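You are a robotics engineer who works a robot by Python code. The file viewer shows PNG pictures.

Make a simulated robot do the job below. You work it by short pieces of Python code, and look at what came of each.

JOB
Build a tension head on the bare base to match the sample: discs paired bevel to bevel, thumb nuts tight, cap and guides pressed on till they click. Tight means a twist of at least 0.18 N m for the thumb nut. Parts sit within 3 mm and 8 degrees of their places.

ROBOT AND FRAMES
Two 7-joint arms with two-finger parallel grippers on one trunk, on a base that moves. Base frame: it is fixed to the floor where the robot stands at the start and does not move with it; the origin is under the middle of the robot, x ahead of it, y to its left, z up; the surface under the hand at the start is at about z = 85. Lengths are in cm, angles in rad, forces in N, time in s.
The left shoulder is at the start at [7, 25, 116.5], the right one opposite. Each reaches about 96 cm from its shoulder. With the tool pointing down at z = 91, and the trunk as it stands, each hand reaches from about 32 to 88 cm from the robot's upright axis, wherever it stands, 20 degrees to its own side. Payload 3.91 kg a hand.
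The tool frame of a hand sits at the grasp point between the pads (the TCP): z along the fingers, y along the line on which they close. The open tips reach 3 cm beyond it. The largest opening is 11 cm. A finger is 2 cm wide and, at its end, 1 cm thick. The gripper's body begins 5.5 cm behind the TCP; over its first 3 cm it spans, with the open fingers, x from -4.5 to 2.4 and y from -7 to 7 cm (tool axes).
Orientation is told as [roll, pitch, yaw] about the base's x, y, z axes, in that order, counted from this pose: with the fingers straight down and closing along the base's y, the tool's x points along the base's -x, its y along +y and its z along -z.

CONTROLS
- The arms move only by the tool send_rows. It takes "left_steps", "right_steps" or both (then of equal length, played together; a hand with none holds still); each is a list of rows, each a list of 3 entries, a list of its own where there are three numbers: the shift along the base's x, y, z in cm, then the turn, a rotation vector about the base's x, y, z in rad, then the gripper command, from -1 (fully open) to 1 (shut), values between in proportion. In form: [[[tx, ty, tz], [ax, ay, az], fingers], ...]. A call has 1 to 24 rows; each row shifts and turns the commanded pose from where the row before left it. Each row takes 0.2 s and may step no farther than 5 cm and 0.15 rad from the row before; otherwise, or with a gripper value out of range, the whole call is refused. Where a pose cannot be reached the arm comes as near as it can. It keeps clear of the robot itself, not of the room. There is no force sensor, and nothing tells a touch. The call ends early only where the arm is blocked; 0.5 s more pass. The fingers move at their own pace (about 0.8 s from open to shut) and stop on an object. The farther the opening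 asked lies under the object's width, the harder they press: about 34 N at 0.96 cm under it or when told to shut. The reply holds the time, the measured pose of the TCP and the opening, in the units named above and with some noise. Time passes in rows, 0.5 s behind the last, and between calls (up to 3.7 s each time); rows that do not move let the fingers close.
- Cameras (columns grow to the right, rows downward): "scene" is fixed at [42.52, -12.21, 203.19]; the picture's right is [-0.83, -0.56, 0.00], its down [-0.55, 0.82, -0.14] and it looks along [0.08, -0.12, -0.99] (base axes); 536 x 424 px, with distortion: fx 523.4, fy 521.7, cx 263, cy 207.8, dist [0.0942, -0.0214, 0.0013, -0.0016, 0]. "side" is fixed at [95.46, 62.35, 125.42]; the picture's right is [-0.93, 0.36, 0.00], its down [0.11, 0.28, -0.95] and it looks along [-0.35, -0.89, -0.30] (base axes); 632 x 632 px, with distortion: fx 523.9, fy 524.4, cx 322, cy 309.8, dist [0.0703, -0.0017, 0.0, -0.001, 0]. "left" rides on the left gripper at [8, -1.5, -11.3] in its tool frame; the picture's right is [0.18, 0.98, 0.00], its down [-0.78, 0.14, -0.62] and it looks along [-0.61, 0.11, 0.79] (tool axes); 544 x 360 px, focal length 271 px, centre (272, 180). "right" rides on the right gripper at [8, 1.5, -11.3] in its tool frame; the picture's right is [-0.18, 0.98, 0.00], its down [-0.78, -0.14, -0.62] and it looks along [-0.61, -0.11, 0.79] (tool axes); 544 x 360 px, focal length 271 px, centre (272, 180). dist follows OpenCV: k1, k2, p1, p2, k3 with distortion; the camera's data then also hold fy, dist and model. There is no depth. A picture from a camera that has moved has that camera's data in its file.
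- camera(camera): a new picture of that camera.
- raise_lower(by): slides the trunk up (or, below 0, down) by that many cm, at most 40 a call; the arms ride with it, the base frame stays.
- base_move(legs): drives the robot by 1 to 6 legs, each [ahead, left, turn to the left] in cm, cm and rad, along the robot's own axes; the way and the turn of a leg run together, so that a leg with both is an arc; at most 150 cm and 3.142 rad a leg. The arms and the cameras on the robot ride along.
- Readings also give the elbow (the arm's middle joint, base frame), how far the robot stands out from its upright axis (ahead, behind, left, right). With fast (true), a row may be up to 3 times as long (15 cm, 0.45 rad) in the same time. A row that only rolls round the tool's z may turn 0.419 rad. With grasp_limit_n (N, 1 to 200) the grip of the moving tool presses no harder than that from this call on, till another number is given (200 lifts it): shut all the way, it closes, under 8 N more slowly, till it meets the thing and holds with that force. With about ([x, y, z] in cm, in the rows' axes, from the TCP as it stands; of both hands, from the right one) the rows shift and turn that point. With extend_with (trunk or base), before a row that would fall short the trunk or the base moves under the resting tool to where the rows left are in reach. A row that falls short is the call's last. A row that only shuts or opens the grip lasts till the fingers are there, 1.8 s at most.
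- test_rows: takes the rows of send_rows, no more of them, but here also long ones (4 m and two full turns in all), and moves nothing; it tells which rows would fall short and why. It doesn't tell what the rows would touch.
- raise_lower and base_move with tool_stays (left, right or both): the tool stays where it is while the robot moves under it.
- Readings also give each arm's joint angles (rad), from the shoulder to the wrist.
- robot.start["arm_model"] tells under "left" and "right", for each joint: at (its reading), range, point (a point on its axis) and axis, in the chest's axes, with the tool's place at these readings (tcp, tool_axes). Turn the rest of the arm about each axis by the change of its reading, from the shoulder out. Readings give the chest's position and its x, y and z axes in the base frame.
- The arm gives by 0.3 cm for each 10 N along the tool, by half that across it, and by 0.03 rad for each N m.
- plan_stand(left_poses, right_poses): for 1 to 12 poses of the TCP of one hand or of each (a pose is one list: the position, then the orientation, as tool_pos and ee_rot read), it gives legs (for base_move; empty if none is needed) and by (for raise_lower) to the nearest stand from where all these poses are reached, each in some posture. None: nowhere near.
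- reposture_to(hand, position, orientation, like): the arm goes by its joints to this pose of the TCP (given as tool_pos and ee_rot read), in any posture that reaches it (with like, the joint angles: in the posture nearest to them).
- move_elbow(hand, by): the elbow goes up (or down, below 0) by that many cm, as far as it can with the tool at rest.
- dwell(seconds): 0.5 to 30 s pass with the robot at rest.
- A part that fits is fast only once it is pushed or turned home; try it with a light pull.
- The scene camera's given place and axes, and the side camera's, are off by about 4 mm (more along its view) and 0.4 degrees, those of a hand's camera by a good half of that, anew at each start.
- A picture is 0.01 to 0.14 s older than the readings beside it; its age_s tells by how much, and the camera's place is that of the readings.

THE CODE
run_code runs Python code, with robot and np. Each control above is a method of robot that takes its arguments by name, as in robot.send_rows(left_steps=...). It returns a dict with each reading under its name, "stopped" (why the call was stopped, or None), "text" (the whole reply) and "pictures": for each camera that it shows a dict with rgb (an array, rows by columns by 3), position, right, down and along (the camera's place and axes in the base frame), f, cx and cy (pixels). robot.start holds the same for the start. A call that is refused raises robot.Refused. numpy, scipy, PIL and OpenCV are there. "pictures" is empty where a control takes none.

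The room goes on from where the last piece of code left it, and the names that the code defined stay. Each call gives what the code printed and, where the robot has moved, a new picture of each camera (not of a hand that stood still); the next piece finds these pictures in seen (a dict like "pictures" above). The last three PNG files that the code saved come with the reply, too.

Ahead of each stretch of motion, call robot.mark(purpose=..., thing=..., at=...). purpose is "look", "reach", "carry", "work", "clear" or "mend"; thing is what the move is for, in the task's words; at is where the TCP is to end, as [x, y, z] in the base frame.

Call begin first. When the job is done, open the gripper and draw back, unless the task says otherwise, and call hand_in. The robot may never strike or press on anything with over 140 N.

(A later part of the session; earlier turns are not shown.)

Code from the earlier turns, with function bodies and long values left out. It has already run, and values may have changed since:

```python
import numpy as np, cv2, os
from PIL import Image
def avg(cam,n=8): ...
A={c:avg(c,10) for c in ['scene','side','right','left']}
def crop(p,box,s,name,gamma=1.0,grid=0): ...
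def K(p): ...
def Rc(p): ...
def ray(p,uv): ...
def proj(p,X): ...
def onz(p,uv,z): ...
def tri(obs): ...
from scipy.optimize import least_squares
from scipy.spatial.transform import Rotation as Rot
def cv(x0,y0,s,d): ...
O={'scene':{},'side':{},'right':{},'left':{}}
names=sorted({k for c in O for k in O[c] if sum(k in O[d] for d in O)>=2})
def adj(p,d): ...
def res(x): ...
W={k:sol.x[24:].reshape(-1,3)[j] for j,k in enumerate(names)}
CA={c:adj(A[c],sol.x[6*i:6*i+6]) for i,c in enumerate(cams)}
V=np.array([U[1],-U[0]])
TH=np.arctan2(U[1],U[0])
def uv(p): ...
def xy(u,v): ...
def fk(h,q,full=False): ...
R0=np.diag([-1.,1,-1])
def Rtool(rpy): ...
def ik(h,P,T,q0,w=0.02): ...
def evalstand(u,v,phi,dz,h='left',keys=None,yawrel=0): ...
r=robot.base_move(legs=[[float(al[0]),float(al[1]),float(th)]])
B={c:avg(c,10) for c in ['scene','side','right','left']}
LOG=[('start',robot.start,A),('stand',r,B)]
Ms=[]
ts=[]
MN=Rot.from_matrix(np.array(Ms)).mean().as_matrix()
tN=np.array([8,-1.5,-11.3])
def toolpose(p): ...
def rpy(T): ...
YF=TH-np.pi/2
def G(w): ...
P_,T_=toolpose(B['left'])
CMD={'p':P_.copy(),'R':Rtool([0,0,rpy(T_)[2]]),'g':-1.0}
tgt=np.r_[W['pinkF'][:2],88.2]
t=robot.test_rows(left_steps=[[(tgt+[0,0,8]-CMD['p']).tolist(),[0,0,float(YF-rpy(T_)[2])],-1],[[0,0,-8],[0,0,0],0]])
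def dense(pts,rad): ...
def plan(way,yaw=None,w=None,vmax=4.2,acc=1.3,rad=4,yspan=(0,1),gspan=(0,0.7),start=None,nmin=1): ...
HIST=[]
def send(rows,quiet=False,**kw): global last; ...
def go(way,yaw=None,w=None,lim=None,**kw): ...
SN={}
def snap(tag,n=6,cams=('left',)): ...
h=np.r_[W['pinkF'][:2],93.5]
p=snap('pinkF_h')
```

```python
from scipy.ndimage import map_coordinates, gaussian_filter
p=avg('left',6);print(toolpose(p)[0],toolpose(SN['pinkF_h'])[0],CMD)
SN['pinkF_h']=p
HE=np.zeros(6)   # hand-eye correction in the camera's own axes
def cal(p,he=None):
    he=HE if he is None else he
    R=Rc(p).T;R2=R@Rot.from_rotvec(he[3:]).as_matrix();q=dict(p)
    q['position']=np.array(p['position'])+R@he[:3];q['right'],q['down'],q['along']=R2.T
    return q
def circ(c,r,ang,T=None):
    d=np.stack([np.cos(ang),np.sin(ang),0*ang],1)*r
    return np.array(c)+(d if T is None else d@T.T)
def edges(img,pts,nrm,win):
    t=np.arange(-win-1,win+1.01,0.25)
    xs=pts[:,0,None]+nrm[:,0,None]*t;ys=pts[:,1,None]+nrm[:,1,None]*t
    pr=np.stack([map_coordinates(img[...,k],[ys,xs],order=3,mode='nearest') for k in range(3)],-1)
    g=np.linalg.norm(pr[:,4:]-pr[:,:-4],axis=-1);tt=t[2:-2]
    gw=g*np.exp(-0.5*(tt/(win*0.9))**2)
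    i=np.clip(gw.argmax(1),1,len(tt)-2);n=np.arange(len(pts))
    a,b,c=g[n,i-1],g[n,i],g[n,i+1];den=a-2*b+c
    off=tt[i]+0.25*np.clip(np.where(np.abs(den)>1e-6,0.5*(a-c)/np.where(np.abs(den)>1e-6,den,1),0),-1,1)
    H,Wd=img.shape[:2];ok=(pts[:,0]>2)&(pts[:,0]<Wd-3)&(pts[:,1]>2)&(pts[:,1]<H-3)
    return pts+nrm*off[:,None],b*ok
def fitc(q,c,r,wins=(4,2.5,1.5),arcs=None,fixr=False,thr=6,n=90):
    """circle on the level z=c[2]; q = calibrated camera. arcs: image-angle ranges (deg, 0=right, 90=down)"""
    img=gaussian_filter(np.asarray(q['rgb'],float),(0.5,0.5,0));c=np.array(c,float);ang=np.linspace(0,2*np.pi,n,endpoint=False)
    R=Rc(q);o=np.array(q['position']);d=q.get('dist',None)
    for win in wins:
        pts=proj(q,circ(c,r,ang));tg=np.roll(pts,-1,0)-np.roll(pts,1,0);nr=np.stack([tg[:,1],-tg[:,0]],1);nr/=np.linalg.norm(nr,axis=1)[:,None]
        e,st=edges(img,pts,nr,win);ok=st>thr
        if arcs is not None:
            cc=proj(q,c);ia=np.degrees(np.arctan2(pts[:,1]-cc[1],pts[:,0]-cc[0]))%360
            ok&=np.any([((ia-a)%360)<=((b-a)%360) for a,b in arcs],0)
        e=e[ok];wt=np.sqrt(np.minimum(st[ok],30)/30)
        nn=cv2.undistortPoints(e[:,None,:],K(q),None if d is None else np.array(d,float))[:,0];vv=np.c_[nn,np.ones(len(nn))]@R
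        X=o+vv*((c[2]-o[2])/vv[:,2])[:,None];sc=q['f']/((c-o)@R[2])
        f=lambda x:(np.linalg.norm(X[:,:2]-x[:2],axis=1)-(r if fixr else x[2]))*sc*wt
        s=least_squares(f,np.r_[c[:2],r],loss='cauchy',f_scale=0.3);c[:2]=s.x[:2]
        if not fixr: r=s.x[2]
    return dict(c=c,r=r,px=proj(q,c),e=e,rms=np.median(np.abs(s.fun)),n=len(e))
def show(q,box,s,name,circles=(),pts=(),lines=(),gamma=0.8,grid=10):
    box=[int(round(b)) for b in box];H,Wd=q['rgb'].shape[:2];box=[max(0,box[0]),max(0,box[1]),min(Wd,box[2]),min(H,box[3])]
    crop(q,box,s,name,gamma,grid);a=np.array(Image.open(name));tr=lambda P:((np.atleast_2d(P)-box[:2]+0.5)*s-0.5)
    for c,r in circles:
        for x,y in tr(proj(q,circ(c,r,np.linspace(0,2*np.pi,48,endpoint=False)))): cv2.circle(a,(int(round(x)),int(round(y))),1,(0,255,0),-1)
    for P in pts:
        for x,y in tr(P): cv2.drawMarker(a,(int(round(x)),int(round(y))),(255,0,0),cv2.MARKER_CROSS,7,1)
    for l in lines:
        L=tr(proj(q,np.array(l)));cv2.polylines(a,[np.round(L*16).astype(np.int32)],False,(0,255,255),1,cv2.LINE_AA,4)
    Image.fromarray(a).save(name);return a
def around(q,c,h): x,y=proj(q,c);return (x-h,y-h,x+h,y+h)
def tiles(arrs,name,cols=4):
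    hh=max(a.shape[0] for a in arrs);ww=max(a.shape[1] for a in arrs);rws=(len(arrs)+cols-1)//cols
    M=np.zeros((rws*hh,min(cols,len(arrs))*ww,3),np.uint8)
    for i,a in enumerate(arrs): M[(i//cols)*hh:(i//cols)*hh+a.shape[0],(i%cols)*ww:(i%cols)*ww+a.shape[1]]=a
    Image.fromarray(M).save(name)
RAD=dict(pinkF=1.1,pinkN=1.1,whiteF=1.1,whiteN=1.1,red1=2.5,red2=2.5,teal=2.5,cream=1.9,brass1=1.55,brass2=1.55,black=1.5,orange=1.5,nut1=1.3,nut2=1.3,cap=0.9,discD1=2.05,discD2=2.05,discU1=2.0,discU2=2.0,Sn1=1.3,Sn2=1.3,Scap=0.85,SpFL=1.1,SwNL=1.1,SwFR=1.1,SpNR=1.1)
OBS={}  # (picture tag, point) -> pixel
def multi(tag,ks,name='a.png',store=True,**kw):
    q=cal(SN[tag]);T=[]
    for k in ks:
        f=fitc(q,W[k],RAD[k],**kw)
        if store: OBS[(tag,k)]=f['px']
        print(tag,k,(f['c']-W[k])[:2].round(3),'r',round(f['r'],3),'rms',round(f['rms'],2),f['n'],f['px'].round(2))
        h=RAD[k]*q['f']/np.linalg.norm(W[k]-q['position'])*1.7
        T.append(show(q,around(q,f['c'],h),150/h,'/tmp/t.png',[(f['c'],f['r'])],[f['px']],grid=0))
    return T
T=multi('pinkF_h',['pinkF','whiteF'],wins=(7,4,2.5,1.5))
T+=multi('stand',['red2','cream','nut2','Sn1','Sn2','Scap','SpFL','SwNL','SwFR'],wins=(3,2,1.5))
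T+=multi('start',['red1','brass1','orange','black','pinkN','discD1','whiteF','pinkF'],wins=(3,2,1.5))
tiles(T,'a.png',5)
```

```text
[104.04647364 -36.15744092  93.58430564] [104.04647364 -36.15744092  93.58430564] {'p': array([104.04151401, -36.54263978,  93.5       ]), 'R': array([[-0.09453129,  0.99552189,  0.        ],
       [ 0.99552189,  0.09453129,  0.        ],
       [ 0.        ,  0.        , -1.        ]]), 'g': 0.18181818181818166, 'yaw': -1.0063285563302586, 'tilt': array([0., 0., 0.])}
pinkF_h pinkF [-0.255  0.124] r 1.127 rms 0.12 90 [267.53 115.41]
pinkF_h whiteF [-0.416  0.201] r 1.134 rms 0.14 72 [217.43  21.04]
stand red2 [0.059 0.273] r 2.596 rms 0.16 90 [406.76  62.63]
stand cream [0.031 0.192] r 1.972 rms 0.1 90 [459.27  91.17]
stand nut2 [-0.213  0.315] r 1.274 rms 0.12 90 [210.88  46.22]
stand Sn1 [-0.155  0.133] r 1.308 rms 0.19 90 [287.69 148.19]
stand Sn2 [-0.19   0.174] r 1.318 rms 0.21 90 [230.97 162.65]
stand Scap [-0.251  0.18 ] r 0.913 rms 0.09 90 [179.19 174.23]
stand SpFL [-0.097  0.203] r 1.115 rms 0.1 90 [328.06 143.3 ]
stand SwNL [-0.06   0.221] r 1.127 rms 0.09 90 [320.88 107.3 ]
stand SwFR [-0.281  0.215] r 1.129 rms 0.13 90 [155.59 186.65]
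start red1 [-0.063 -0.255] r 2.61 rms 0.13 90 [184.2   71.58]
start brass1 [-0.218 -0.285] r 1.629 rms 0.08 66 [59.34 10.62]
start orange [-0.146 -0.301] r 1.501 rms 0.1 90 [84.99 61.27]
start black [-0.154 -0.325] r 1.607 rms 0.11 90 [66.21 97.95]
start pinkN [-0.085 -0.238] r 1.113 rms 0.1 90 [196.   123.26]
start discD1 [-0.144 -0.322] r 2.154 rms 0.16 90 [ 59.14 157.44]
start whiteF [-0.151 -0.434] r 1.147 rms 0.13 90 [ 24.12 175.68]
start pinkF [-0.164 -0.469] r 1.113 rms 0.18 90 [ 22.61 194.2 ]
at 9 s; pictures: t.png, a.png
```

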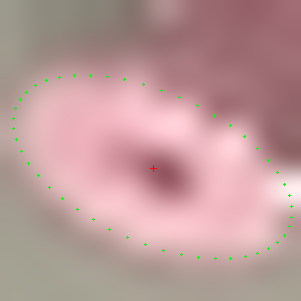

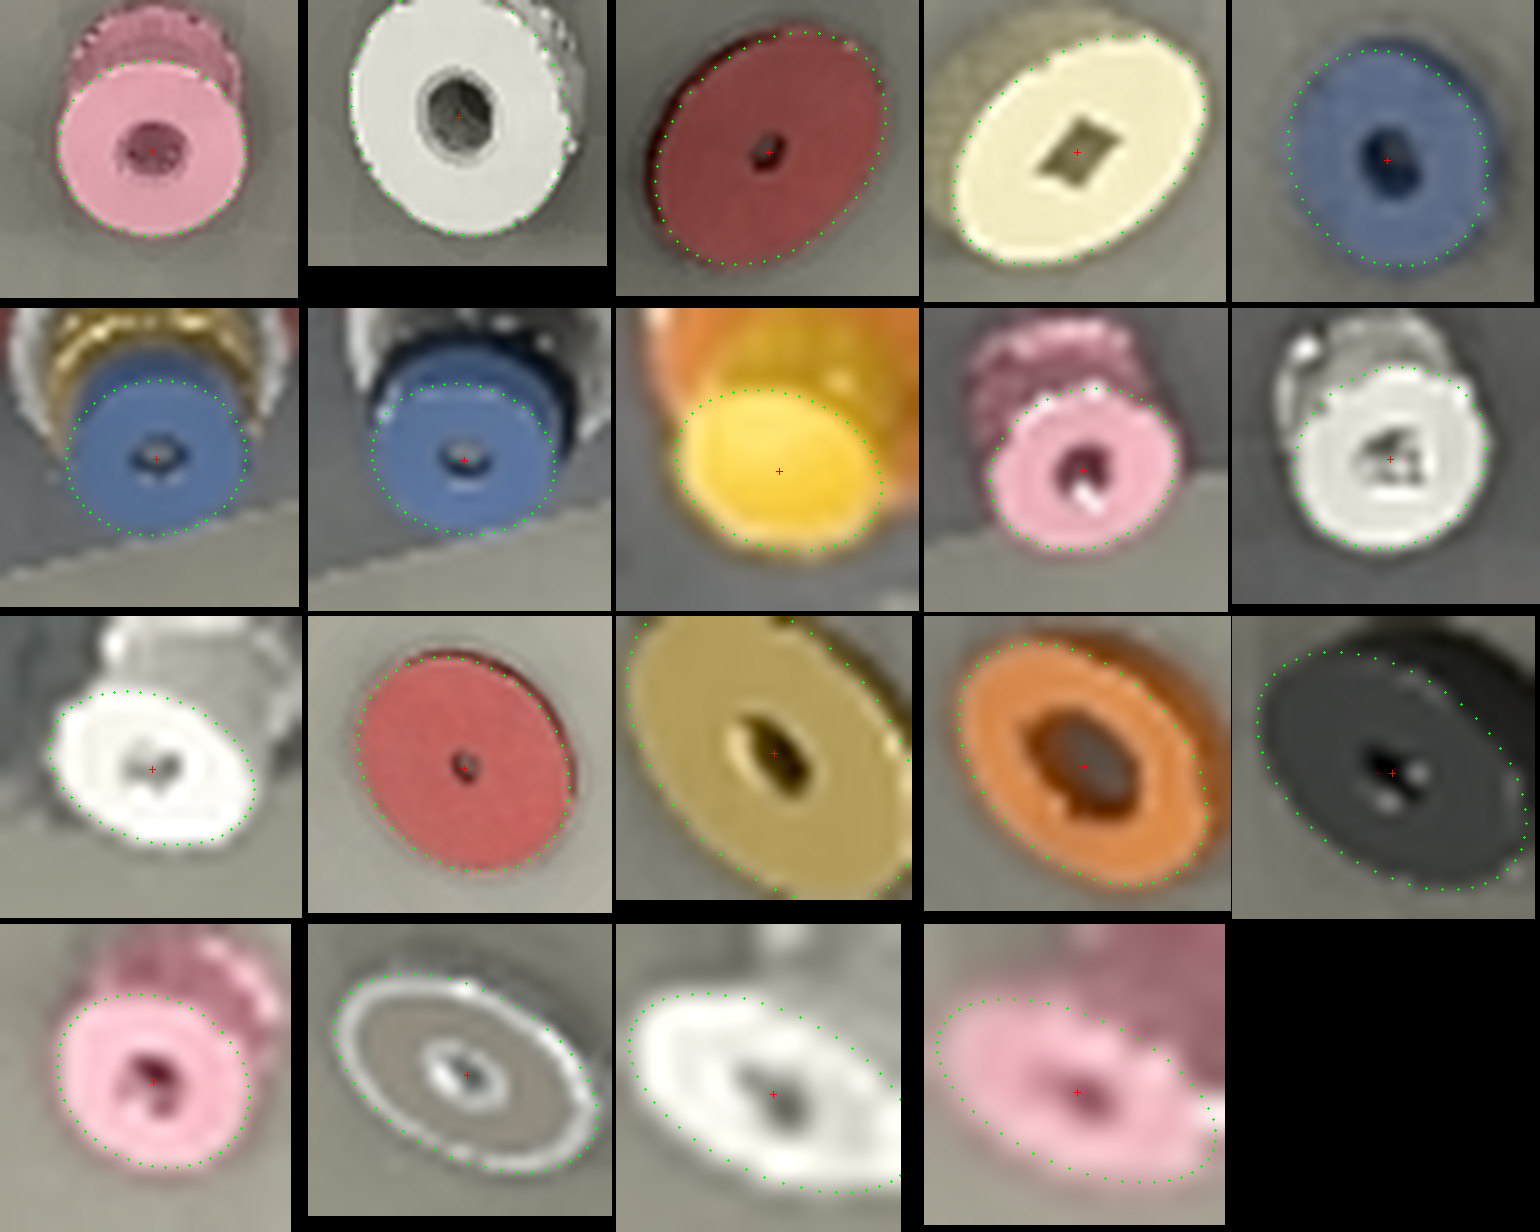

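```python
import matplotlib
```

```text
Traceback (most recent call last):
  File "code13", line 2, in <module>
    import matplotlib
ModuleNotFoundError: No module named 'matplotlib'
at 9 s; pictures: none, as the robot has not moved
```

```python
def show(q,box,s,name=None,circles=(),pts=(),lines=(),gamma=0.8,grid=10):
    box=[int(round(b)) for b in box];H,Wd=q['rgb'].shape[:2];box=[max(0,box[0]),max(0,box[1]),min(Wd,box[2]),min(H,box[3])]
    s=max(1,round(s*2)/2) if s<6 else round(s)
    x0,y0,x1,y1=box
    a=cv2.resize(np.asarray(q['rgb'],np.float32)[y0:y1,x0:x1],None,fx=s,fy=s,interpolation=cv2.INTER_CUBIC)
    a=np.ascontiguousarray((255*(np.clip(a,0,255)/255)**gamma).astype(np.uint8))
    if grid:
        for x in range((x0//grid+1)*grid,x1,grid):
            X=int((x-x0+0.5)*s); cv2.line(a,(X,0),(X,8),(255,255,0),1); cv2.putText(a,str(x),(X-12,20),0,0.4,(255,255,0),1)
        for y in range((y0//grid+1)*grid,y1,grid):
            Y=int((y-y0+0.5)*s); cv2.line(a,(0,Y),(8,Y),(255,255,0),1); cv2.putText(a,str(y),(10,Y+4),0,0.4,(255,255,0),1)
    tr=lambda P:((np.atleast_2d(P)-np.array(box[:2])+0.5)*s-0.5)
    for c,r in circles:
        for x,y in tr(proj(q,circ(c,r,np.linspace(0,2*np.pi,48,endpoint=False)))): cv2.circle(a,(int(round(x)),int(round(y))),1,(0,255,0),-1)
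    for P in pts:
        for x,y in tr(P): cv2.drawMarker(a,(int(round(x)),int(round(y))),(255,0,0),cv2.MARKER_CROSS,7,1)
    for l in lines:
        L=tr(proj(q,np.array(l)));cv2.polylines(a,[np.round(L*16).astype(np.int32)],False,(0,255,255),1,cv2.LINE_AA,4)
    if name: Image.fromarray(a).save(name)
    return a
def multi(tag,ks,store=True,**kw):
    q=getcam(tag);T=[]
    for k in ks:
        f=fitc(q,W[k],RAD[k],**kw)
        if store: OBS[(tag,k)]=f['px']
        print(tag,k,(f['c']-W[k])[:2].round(3),'r',round(f['r'],3),'rms',round(f['rms'],2),f['n'],f['px'].round(2))
        h=RAD[k]*q['f']/np.linalg.norm(W[k]-q['position'])*1.7
        T.append(show(q,around(q,f['c'],h),140/h,None,[(f['c'],f['r'])],[f['px']],grid=0))
    return T
SN['scene']=A['scene'];SN['side']=A['side'];SN['right']=A['right'];SN['right2']=B['right']
CP={'scene':np.zeros(6),'side':np.zeros(6),'right':np.zeros(6),'left':np.zeros(6)}
def grp(tag): return 'scene' if 'scene' in tag else 'side' if 'side' in tag else 'right' if tag.startswith('right') else 'left'
def getcam(tag): return cal(SN[tag],CP[grp(tag)])
SIG={}
for c in ['scene','side','right']:
    for k,v in O[c].items():
        if k in names: OBS[(c,k)]=np.array(v);SIG[(c,k)]=0.35
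for k,v in cv(225,165,6,dict(nut2=(688,89),pinFR=(1124,357))).items(): OBS[('scene',k)]=np.array(v);SIG[('scene',k)]=0.35
EXTRA=[]  # functions (Wdict,CPdict)->residual list
def BA(verbose=True):
    global HE
    ks=sorted({k for (t,k) in OBS});tags=sorted({t for (t,k) in OBS});gs=list(CP)
    by={t:[k for k in ks if (t,k) in OBS] for t in tags};ix={k:i for i,k in enumerate(ks)}
    ob={t:np.array([OBS[(t,k)] for k in by[t]]) for t in tags};sg={t:np.array([SIG.get((t,k),0.2) for k in by[t]])[:,None] for t in tags}
    X0=np.array([W[k] for k in ks])
    def res(x,parts=False):
        cp={g:x[6*i:6*i+6] for i,g in enumerate(gs)};X=x[24:].reshape(-1,3);r=[];d={}
        for t in tags:
            e=np.atleast_2d(proj(cal(SN[t],cp[grp(t)]),X[[ix[k] for k in by[t]]]))-ob[t];d[t]=e;r.append((e/sg[t]).ravel())
        if parts: return d
        for g in gs:
            s=1 if g in('scene','side') else 0.6
            r.append(cp[g][:3]/(np.array([0.3,0.3,0.5])*s));r.append(cp[g][3:]/(0.005*s))
        r.append(((X-X0)/3).ravel());Wd={k:X[ix[k]] for k in ks}
        for f in EXTRA: r.append(np.atleast_1d(f(Wd,cp)))
        return np.concatenate(r)
    s=least_squares(res,np.r_[np.concatenate([CP[g] for g in gs]),X0.ravel()],loss='soft_l1',x_scale='jac')
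    for i,g in enumerate(gs): CP[g]=s.x[6*i:6*i+6]
    HE=CP['left']
    for k in ks: W[k]=s.x[24:].reshape(-1,3)[ix[k]].copy()
    C=np.linalg.pinv(s.jac.T@s.jac);sd=np.sqrt(np.diag(C))
    print('HE',HE.round(4),'sd',sd[18:24].round(4),'in tool',(MN@HE[:3]).round(3))
    d=res(s.x,True)
    if verbose:
        for t in tags:
            bad=[(k,e.round(1).tolist()) for k,e in zip(by[t],d[t]) if np.abs(e).max()>0.5]
            print(t,'rms',np.sqrt((d[t]**2).mean()).round(2),bad)
    return {k:sd[24:].reshape(-1,3)[ix[k]] for k in ks}
sd=BA()
for k in ['pinkF','whiteF','pinkN','red1','red2','p1','p1b','pinFL','pinNL','brass1','brass2']: print(k,W[k].round(2),sd[k].round(2))
q=getcam('pinkF_h');P_,T_=toolpose(q if False else SN['pinkF_h'])
ln=[[P_+T_@np.array([x,s*2.25,z]) for x,z in [(1,-2),(1,3),(-1,3),(-1,-2)]] for s in(-1,1)]
show(q,(190,80,360,200),7,'a.png',[(W['pinkF'],1.12),(np.r_[W['pinkF'][:2],85],1.12)],lines=ln)
```

```text
HE [ 0.1364 -0.0121  0.3242 -0.0008  0.0016 -0.003 ] sd [0.097  0.1256 0.1643 0.0016 0.001  0.0013] in tool [-0.163  0.168  0.263]
pinkF_h rms 0.03 []
right rms 0.13 [('cap', [-0.0, 0.5])]
scene rms 0.11 [('sNR', [-0.1, -0.5])]
side rms 0.11 []
stand rms 0.04 []
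start rms 0.06 []
pinkF [103.92 -36.33  87.18] [0.12 0.11 0.22]
whiteF [ 98.06 -34.05  87.16] [0.1  0.09 0.21]
pinkN [78.73  2.43 87.12] [0.09 0.08 0.19]
red1 [69.96  0.03 85.74] [0.08 0.07 0.19]
red2 [ 73.53 -35.72  85.76] [0.09 0.1  0.22]
p1 [ 41.71 -26.3   93.34] [0.07 0.07 0.2 ]
p1b [ 41.76 -26.34  87.92] [0.08 0.08 0.21]
pinFL [ 48.12 -25.76  89.56] [0.07 0.08 0.2 ]
pinNL [ 44.87 -20.74  89.61] [0.07 0.07 0.2 ]
brass1 [ 64.31 -18.53  85.74] [0.07 0.07 0.2 ]
brass2 [ 55.09 -32.4   85.73] [0.08 0.09 0.21]
at 9 s; pictures: a.png
```

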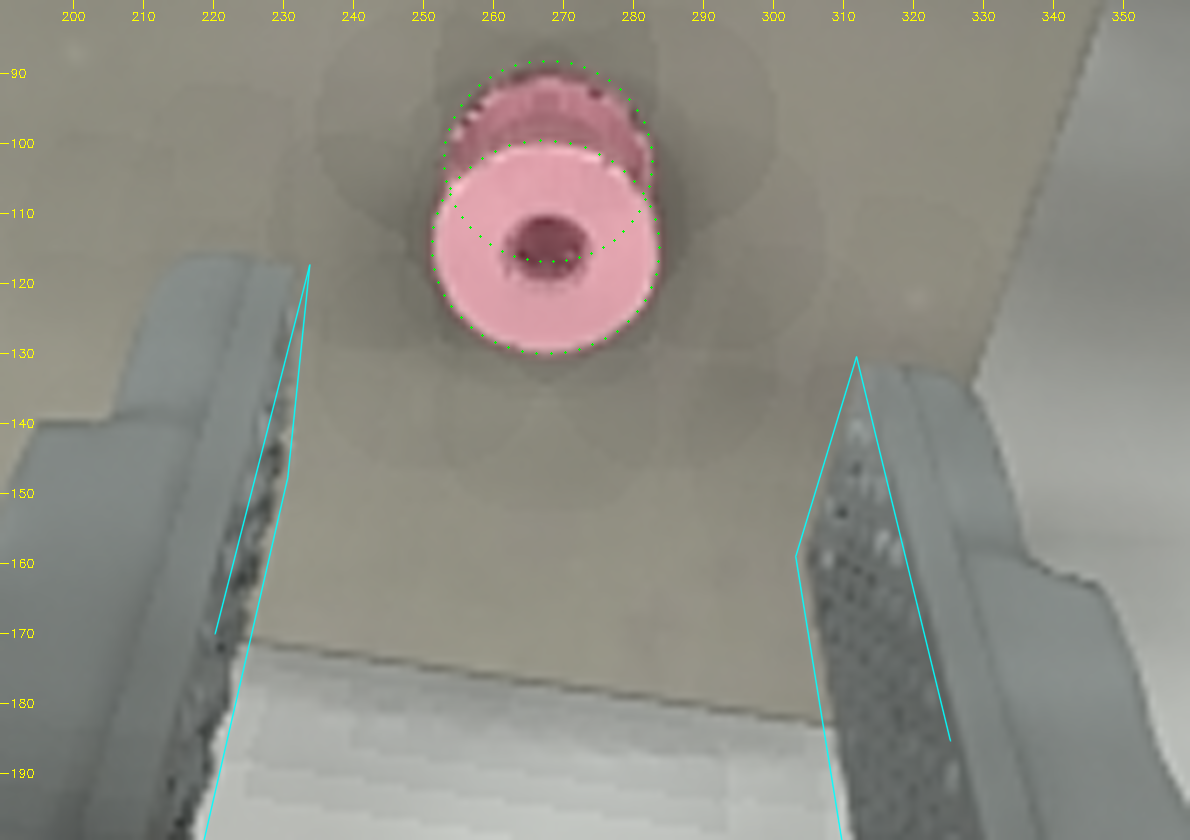

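```python
def fingerlines(tag,w,x=1):
    P_,T_=toolpose(SN[tag]);return [[P_+T_@np.array([xx,s*w/2,z]) for xx,z in [(x,-2),(x,3),(-x,3),(-x,-2)]] for s in(-1,1)]
q=getcam('stand');a=show(q,(130,95,190,175),10,None,lines=fingerlines('stand',11));b=show(q,(345,130,405,210),10,None,lines=fingerlines('stand',11))
tiles([a,b],'a.png')
q=getcam('start');a=show(q,(130,95,190,175),10,None);b=show(q,(345,130,405,210),10,None)
tiles([a,b],'b.png')
q=getcam('pinkF_h');a=show(q,(190,105,250,185),10,None);b=show(q,(295,120,355,200),10,None)
tiles([a,b],'c.png')
```

```text
at 9 s; pictures: a.png, b.png, c.png
```

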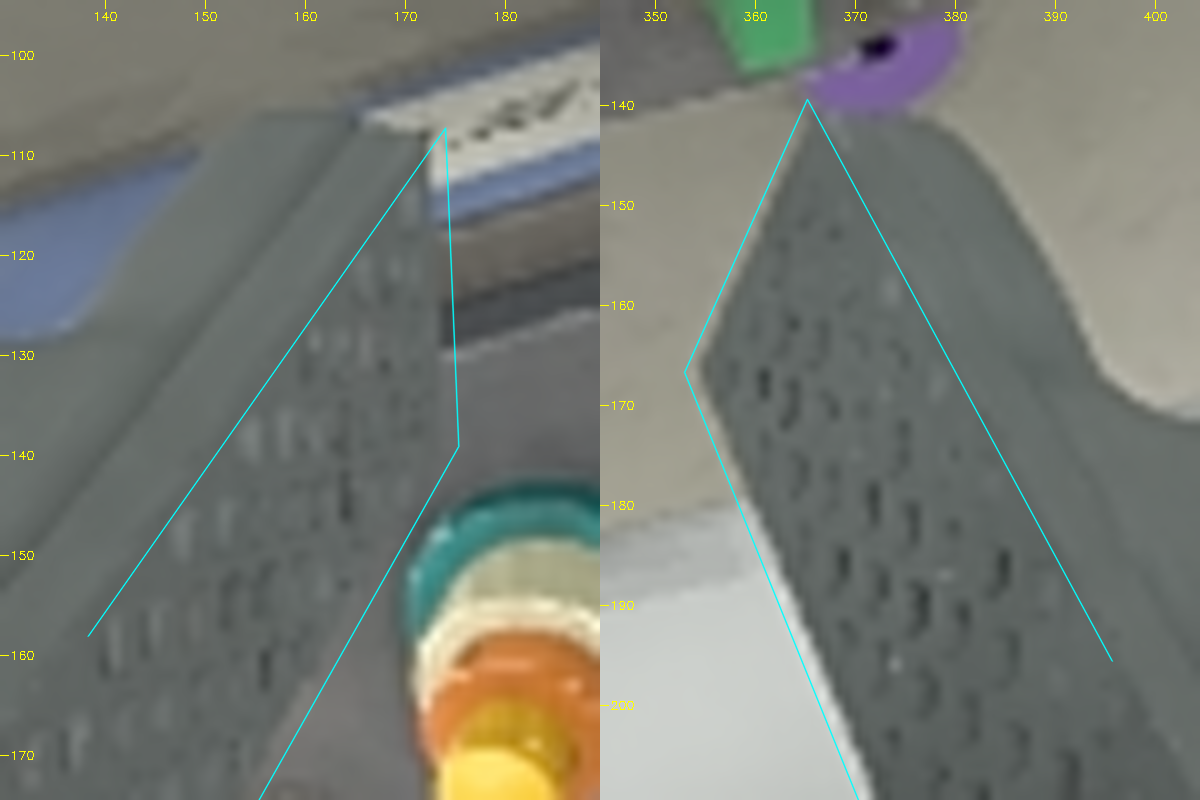

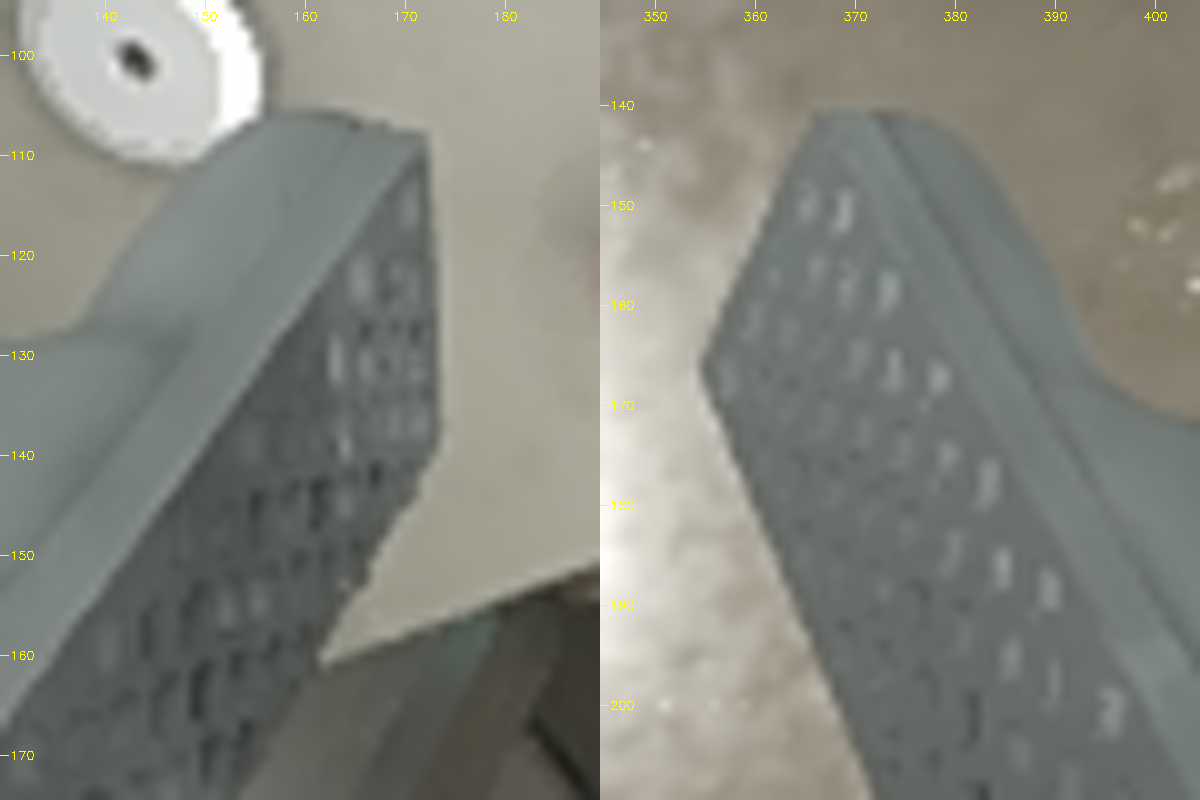

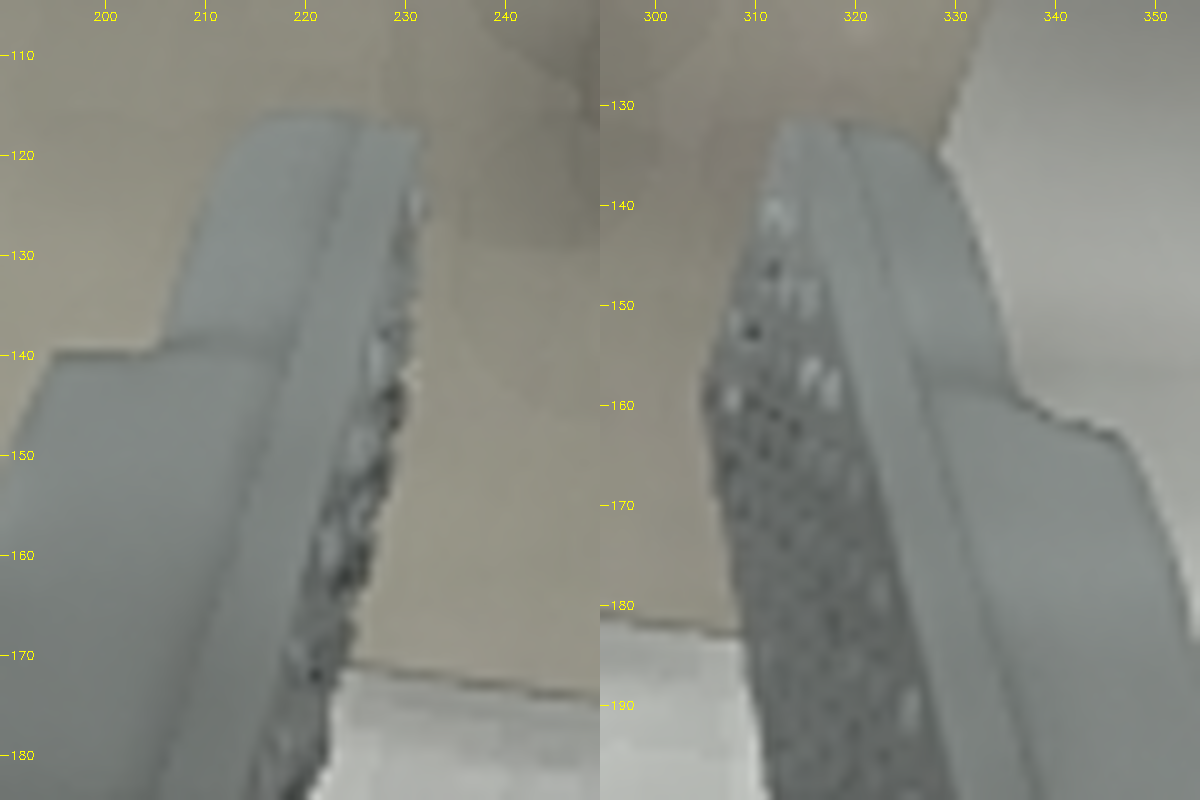

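```python
FC=[(11,-1,1,(172.3,107.8)),(11,-1,-1,(173.7,138.8)),(11,1,1,(366.0,140.7)),(11,1,-1,(354.4,166.2)),(4.5,-1,1,(231.9,117.5)),(4.5,1,1,(312.6,131.3)),(4.5,1,-1,(304.6,158.5))]
def fres(Wd,cp):
    P_,T_=toolpose(SN['stand']);q=cal(SN['stand'],cp['left'])
    X=np.array([P_+T_@np.array([sx*0.96,sy*(w/2+0.08),3.0]) for w,sy,sx,_ in FC])
    return ((proj(q,X)-np.array([f[3] for f in FC]))/0.6).ravel()
EXTRA[:]=[fres]
sd=BA();print((fres(W,CP)*0.6).round(1))
for k in ['pinkF','whiteF','pinkN','red1','red2','p1','p1b','pinFL','pinNL','brass1','brass2']: print(k,W[k].round(2),sd[k].round(2))
ERR=last['P']-CMD['p']
tg=np.r_[W['pinkF'][:2],W['pinkF'][2]-2.0+0.2+3]
print(tg,ERR)
robot.mark(purpose='reach',thing='pink guide (far one)',at=tg.round(1).tolist())
go([tg-ERR+[0,0,2.5],tg-ERR],None,3.6,rad=2,acc=0.9)
p=snap('pinkF_g0');q=getcam('pinkF_g0');show(q,(190,90,360,210),7,'a.png',[(W['pinkF'],1.12)],lines=fingerlines('pinkF_g0',3.76))
```

```text
HE [ 0.1505 -0.0153  0.3299 -0.0008  0.0016 -0.0032] sd [0.0168 0.0234 0.0459 0.001  0.0005 0.0007] in tool [-0.161  0.182  0.269]
pinkF_h rms 0.03 []
right rms 0.13 [('cap', [-0.0, 0.5])]
scene rms 0.11 [('sNR', [-0.1, -0.5])]
side rms 0.11 []
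stand rms 0.04 []
start rms 0.06 []
[ 0.  -0.   0.  -0.4  0.1 -0.4 -0.2  0.3  0.1  0.3  0.2  0.  -0.2  0.2]
pinkF [103.93 -36.32  87.18] [0.04 0.04 0.11]
whiteF [ 98.07 -34.04  87.16] [0.02 0.03 0.09]
pinkN [78.73  2.44 87.12] [0.06 0.04 0.1 ]
red1 [69.97  0.04 85.73] [0.05 0.04 0.11]
red2 [ 73.54 -35.72  85.75] [0.06 0.05 0.1 ]
p1 [ 41.72 -26.3   93.34] [0.05 0.06 0.12]
p1b [ 41.77 -26.34  87.91] [0.06 0.07 0.12]
pinFL [ 48.12 -25.76  89.56] [0.05 0.06 0.11]
pinNL [ 44.87 -20.74  89.6 ] [0.05 0.06 0.11]
brass1 [ 64.31 -18.52  85.73] [0.04 0.05 0.1 ]
brass2 [ 55.1  -32.4   85.72] [0.06 0.07 0.11]
[103.92581604 -36.31915991  88.37721059] [0.00495963 0.38519886 0.08430564]
t=10.9 n=5 P=[102.895 -37.04   89.87 ] err=[-1.026 -0.336  1.578] rot=[-0.0337 -0.0105 -0.0036] w=3.81 q=[1.506, 1.009, -1.721, 0.813, -1.419, 1.381, -2.883] chest=116.31 {"left joints allow a turn about the tool's z of": [0.0, -5.934]}
at 11 s; pictures: scene, right, left, side, a.png
```

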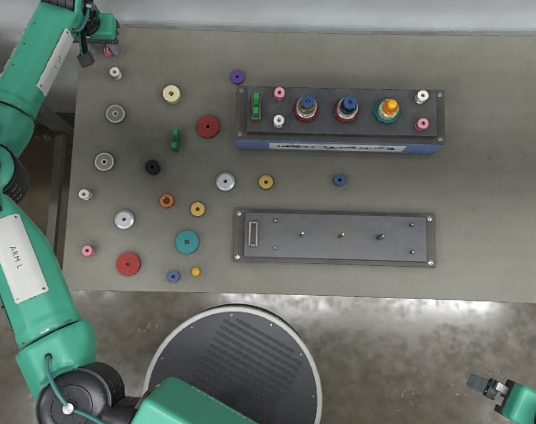

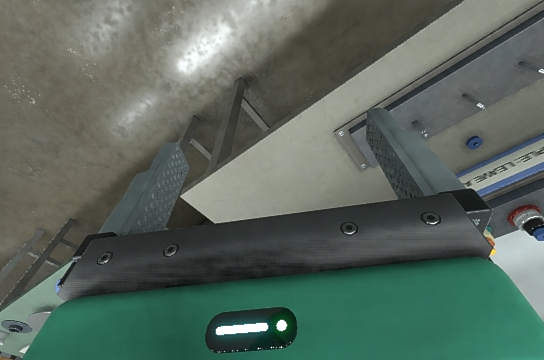

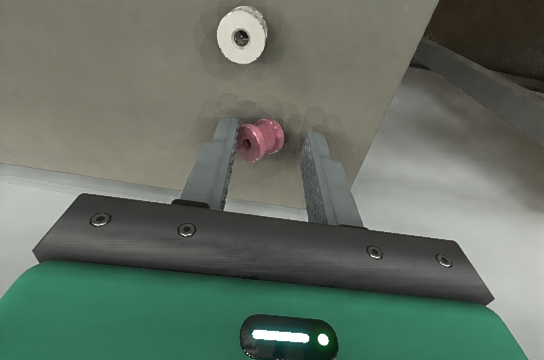

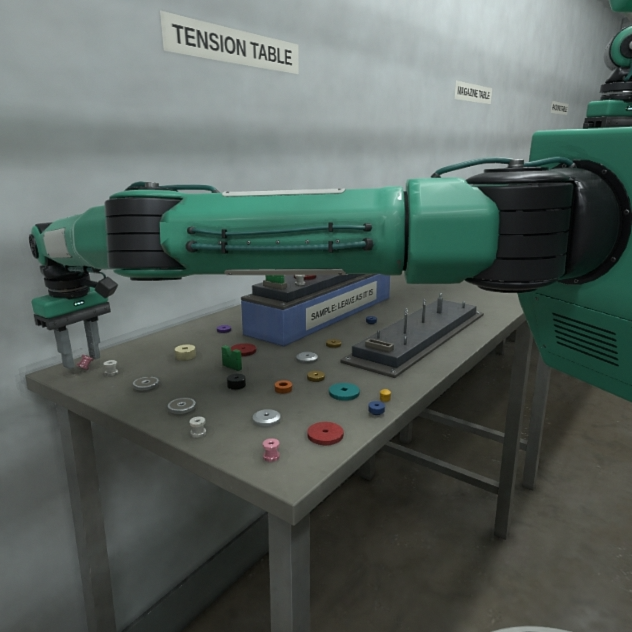

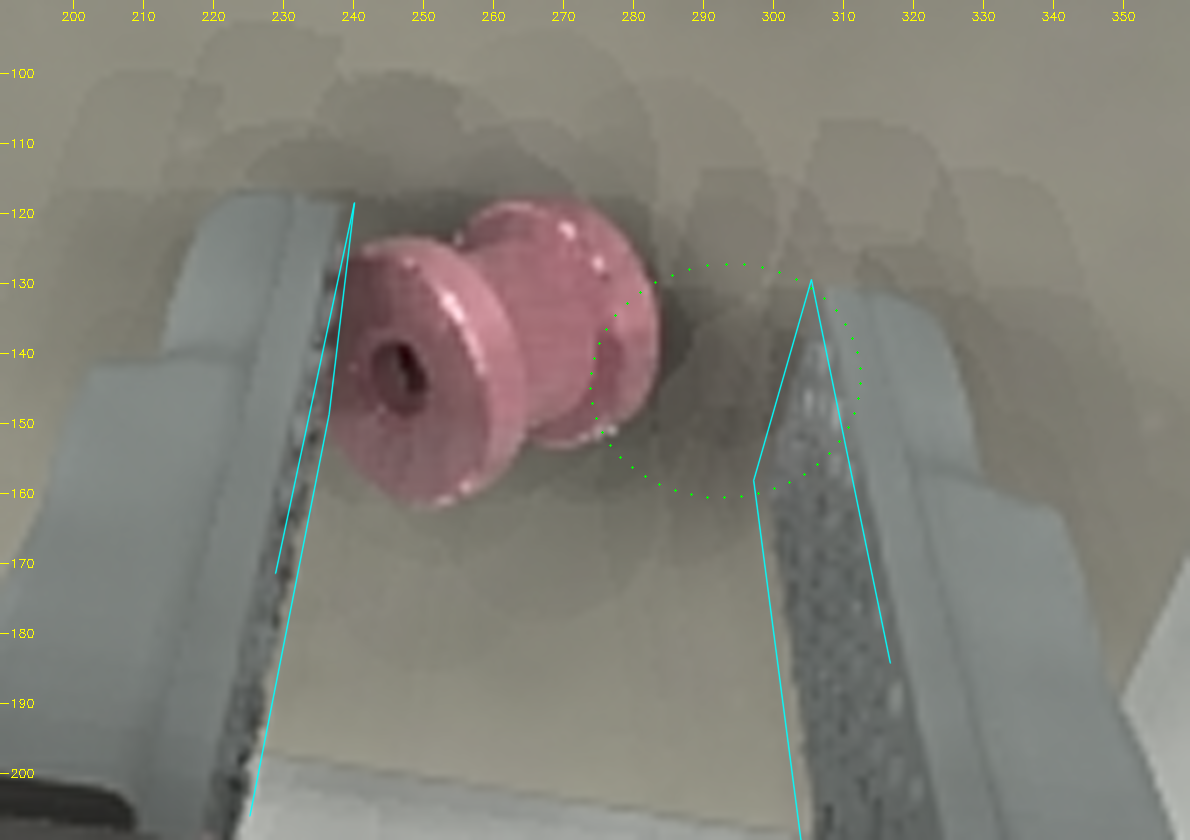

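```python
p=snap('m1',4,('left','side','scene'));P_,T_=toolpose(p);print(P_,rpy(T_),CMD['p'],CMD['yaw'])
print(last['text'])
q=getcam('m1');show(q,(190,90,360,210),7,'a.png')
show(getcam('m1_side'),(10,200,170,400),5,'b.png')
show(getcam('m1_scene'),(0,0,160,200),5,'c.png')
```

```text
[102.89534013 -37.04002616  89.87045007] [-0.03370234 -0.01049424 -1.00995386] [103.92085641 -36.70435877  88.29290494] -1.0063285563302586
clock: 10.9
left_tool_pos: [102.82, -37.15, 89.71]
left_ee_rot: [-0.038, -0.013, -1.011]
left_width: 3.81
left_joint angles: [1.506, 1.009, -1.721, 0.813, -1.419, 1.381, -2.883]
left_elbow: [91.02, -2.29, 114.57]
right_tool_pos: [2.41, -19.25, 121.86]
right_ee_rot: [0.002, 0.003, -1.479]
right_width: 10.99
right_joint angles: [-0.099, 2.203, 0.565, 2.142, -0.819, 1.545, -2.363]
right_elbow: [-24.69, 6.02, 140.71]
left joints allow a turn about the tool's z of: [0.0, -5.934]
trunk travel left (down, up): [-60.0, 34.0]
robot x, y, heading: [30.85, 22.01, -1.474]
stands out: [70.5, 29.0, 72.5, 65.8]
chest position: [30.44, 22.06, 116.31]
chest axes: [[0.0922, -0.9957, -0.0012], [0.9957, 0.0922, 0.0035], [-0.0034, -0.0015, 1.0]]
at 11 s; pictures: a.png, b.png, c.png
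```

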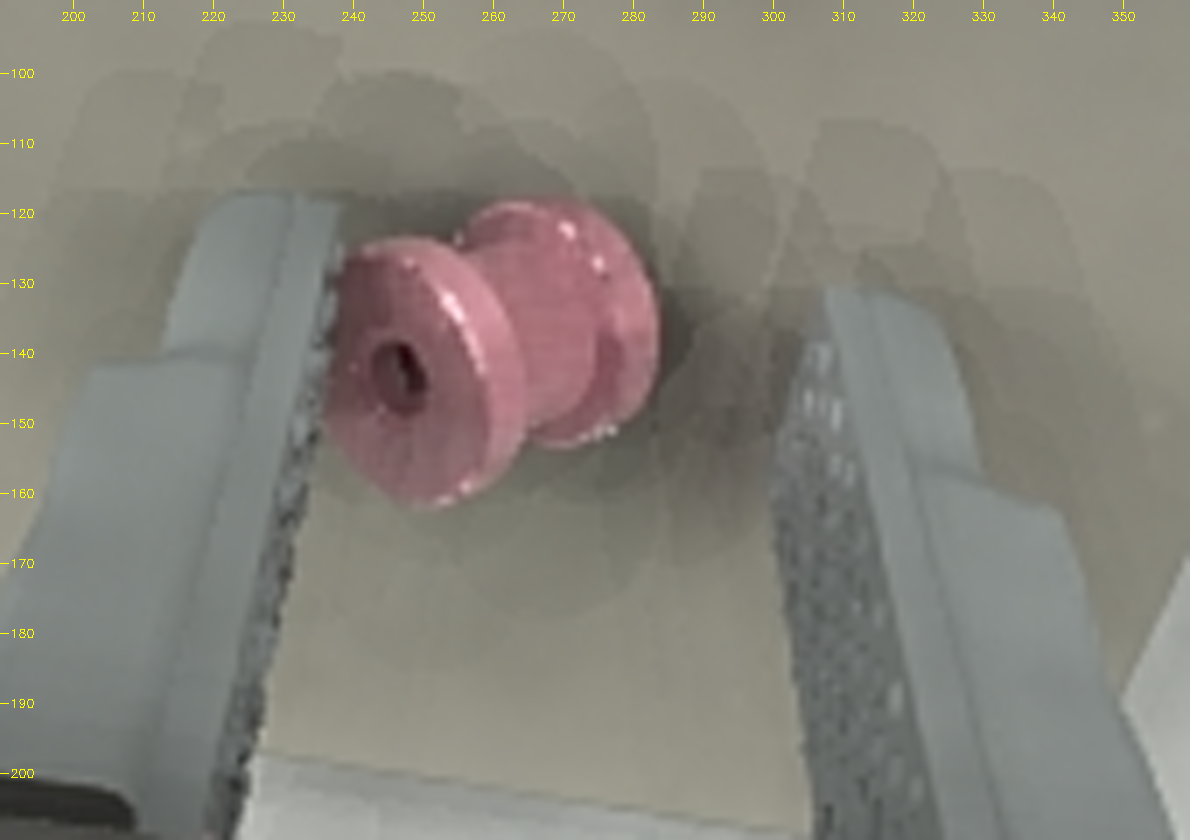

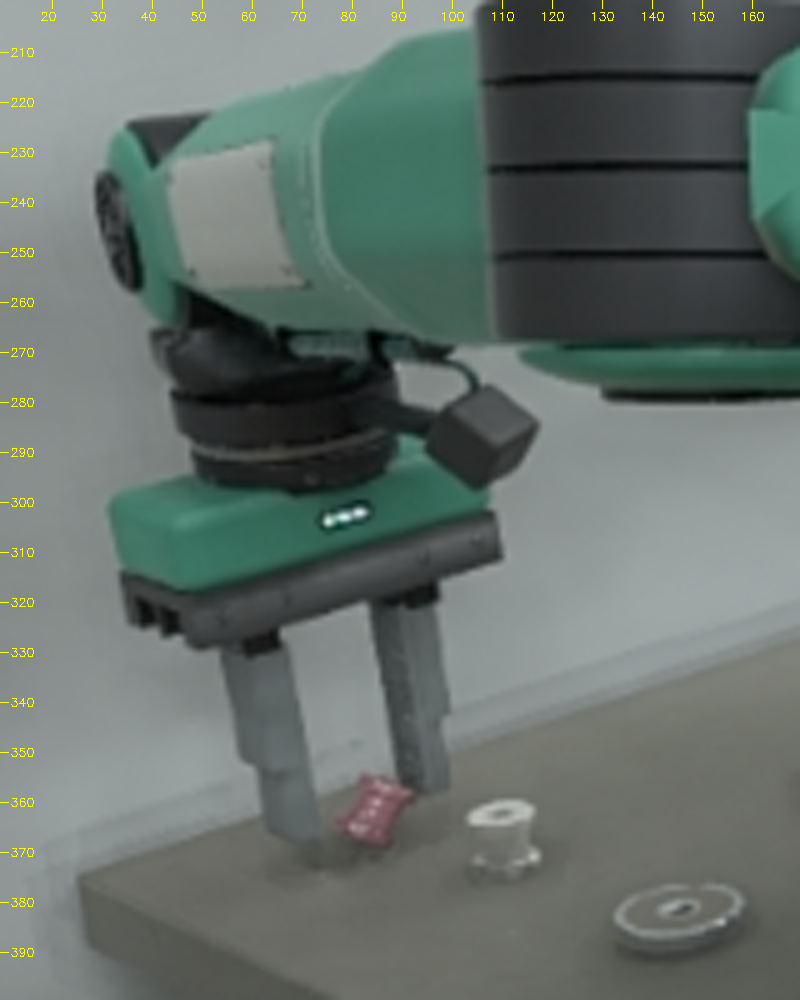

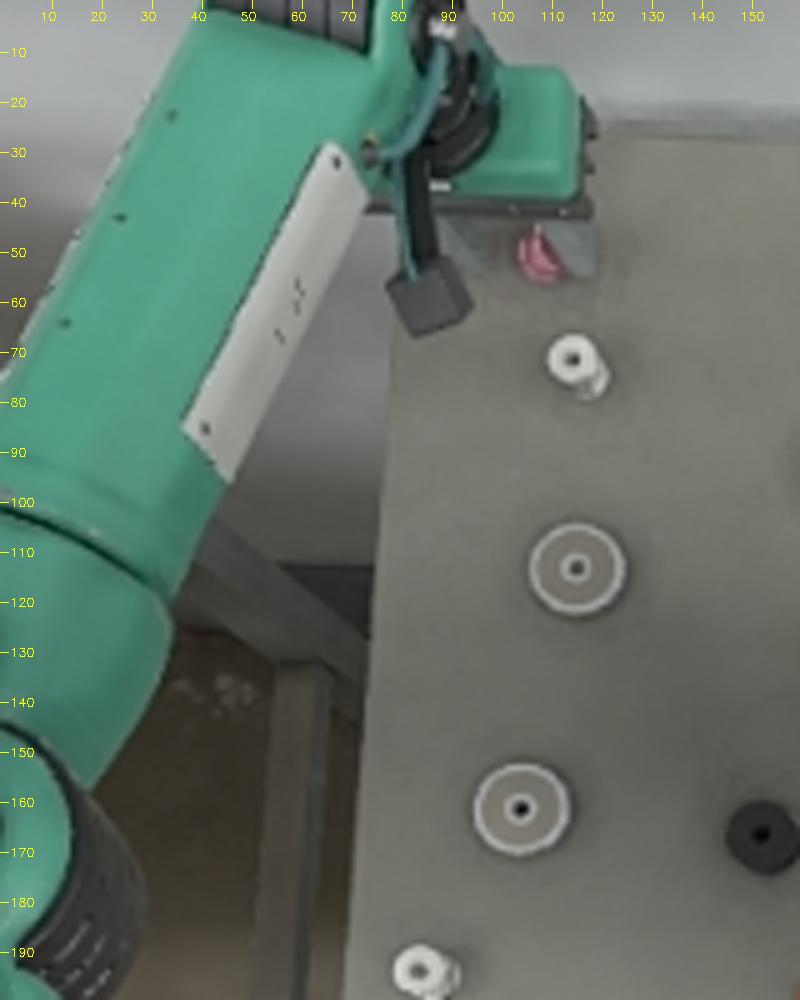

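```python
q=getcam('m1');qs=getcam('m1_side')
u0=uv(W['pinkF']);print('orig uv',u0)
def px(x,y): return np.array([190+x/7-0.5,90+y/7-0.5])
top,e=tri([(q,px(399,378)),(qs,(10+388/5-0.5,200+785/5-0.5))]);print('top',uv(top),top[2],e)
# fit tilted spool to hand picture outline
topE=[px(*a) for a in [(345,255),(400,243),(450,310),(485,385),(490,440),(470,490),(430,505),(380,485),(340,435)]]
botE=[px(*a) for a in [(560,198),(610,225),(645,275),(659,340),(640,400),(590,442),(545,447)]]
def model(x):
    R=Rot.from_rotvec([x[3],x[4],0]).as_matrix();return x[:3],R
def f(x):
    c,R=model(x);a=np.linspace(0,2*np.pi,720)
    t=proj(q,circ(c,1.08,a,R));b=proj(q,circ(c-R[:,2]*1.92,1.12,a,R))
    r=[np.linalg.norm(t-e,axis=1).min() for e in topE]+[np.linalg.norm(b-e,axis=1).min() for e in botE]
    r+=list(proj(q,c)-px(399,378));low=circ(c-R[:,2]*2,1.08,a,R)[:,2].min()
    return np.r_[r,(low-85.17)*10]
s=least_squares(f,np.r_[top,0.7*V[0],0.7*V[1]],diff_step=None,x_scale=0.1);c,R=model(s.x)
ring=circ(c-R[:,2]*2,1.1,np.linspace(0,2*np.pi,360),R);pv=ring[ring[:,2].argmin()]
print('top',uv(c),c[2],'tilt',np.degrees(np.arccos(R[2,2])),'lean uv',uv(R[:,2]),'pivot',uv(pv),pv[2],s.fun.round(1))
P_,T_=toolpose(SN['m1'])
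for sy in(-1,1):
    t=P_+T_@np.array([0,sy*1.9,3]);print('tip',uv(t),t[2])
print('cmd',uv(CMD['p']),'hover',uv(HIST[0][2]))
for h in HIST:
    p,T=fk('left',np.array(h[6]));print(h[0],h[2],h[4],p)
```

```text
orig uv [68.37463833 86.28189526]
top [65.68636803 86.71094501] 87.21453119615309 [array([-0.1, -0.1]), array([-0.1, -0. ])]
top [65.6932613  86.59526138] 87.40893060584834 tilt 42.563338702713416 lean uv [-0.67608962 -0.02064755] pivot [66.23563939 86.61168306] 85.19182521208796 [ 0.   1.   1.4  0.4  0.3  0.7  0.2  0.1  0.1  0.1  0.5  0.8  0.6  0.8  0.6  1.5 -0.1 -0.1  0.4]
tip [65.1182701  86.36320779] 86.93633756497019
tip [68.91608236 86.37831981] 86.80829998310685
cmd [68.16437969 86.60468631] hover [68.56309293 86.20981091]
[104.04151401 -36.54263978  93.5       ] [104.04647364 -36.15744092  93.58430564] [104.13, -36.41, 93.47] [ 64.65175562  67.43466998 -22.49246521]
[103.92085641 -36.70435877  88.29290494] [102.89534013 -37.04002616  89.87045007] [102.82, -37.15, 89.71] [ 65.40931887  66.60900916 -26.68926952]
at 11 s; pictures: none, as the robot has not moved
```

```python
robot.mark(purpose='mend',thing='pink guide tilted under a fingertip',at=[103.4,-37.0,91.5])
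g0=CMD['g']
rows=[[[0,0,dz],[0,0,0],g0] for dz in (0.25,0.3,0.3,0.3,0.3,0.3,0.3,0.35)]+[[[0,0,0.45],[0,0,0],g0],[[0,0,0.35],[0,0,0],G(6.0)]]
send(rows)
p=snap('m2',4,('left','side'));q=getcam('m2');show(q,(190,80,360,200),7,'a.png')
```

```text
t=13.3 n=10 P=[103.857 -36.401  91.721] err=[-0.064  0.304  0.228] rot=[0.0003 0.0037 0.0015] w=5.98 q=[1.555, 1.019, -1.752, 0.831, -1.443, 1.422, -2.868] chest=116.79 {"left joints allow a turn about the tool's z of": [0.0, -5.934]}
at 13 s; pictures: scene, right, left, side, a.png
```

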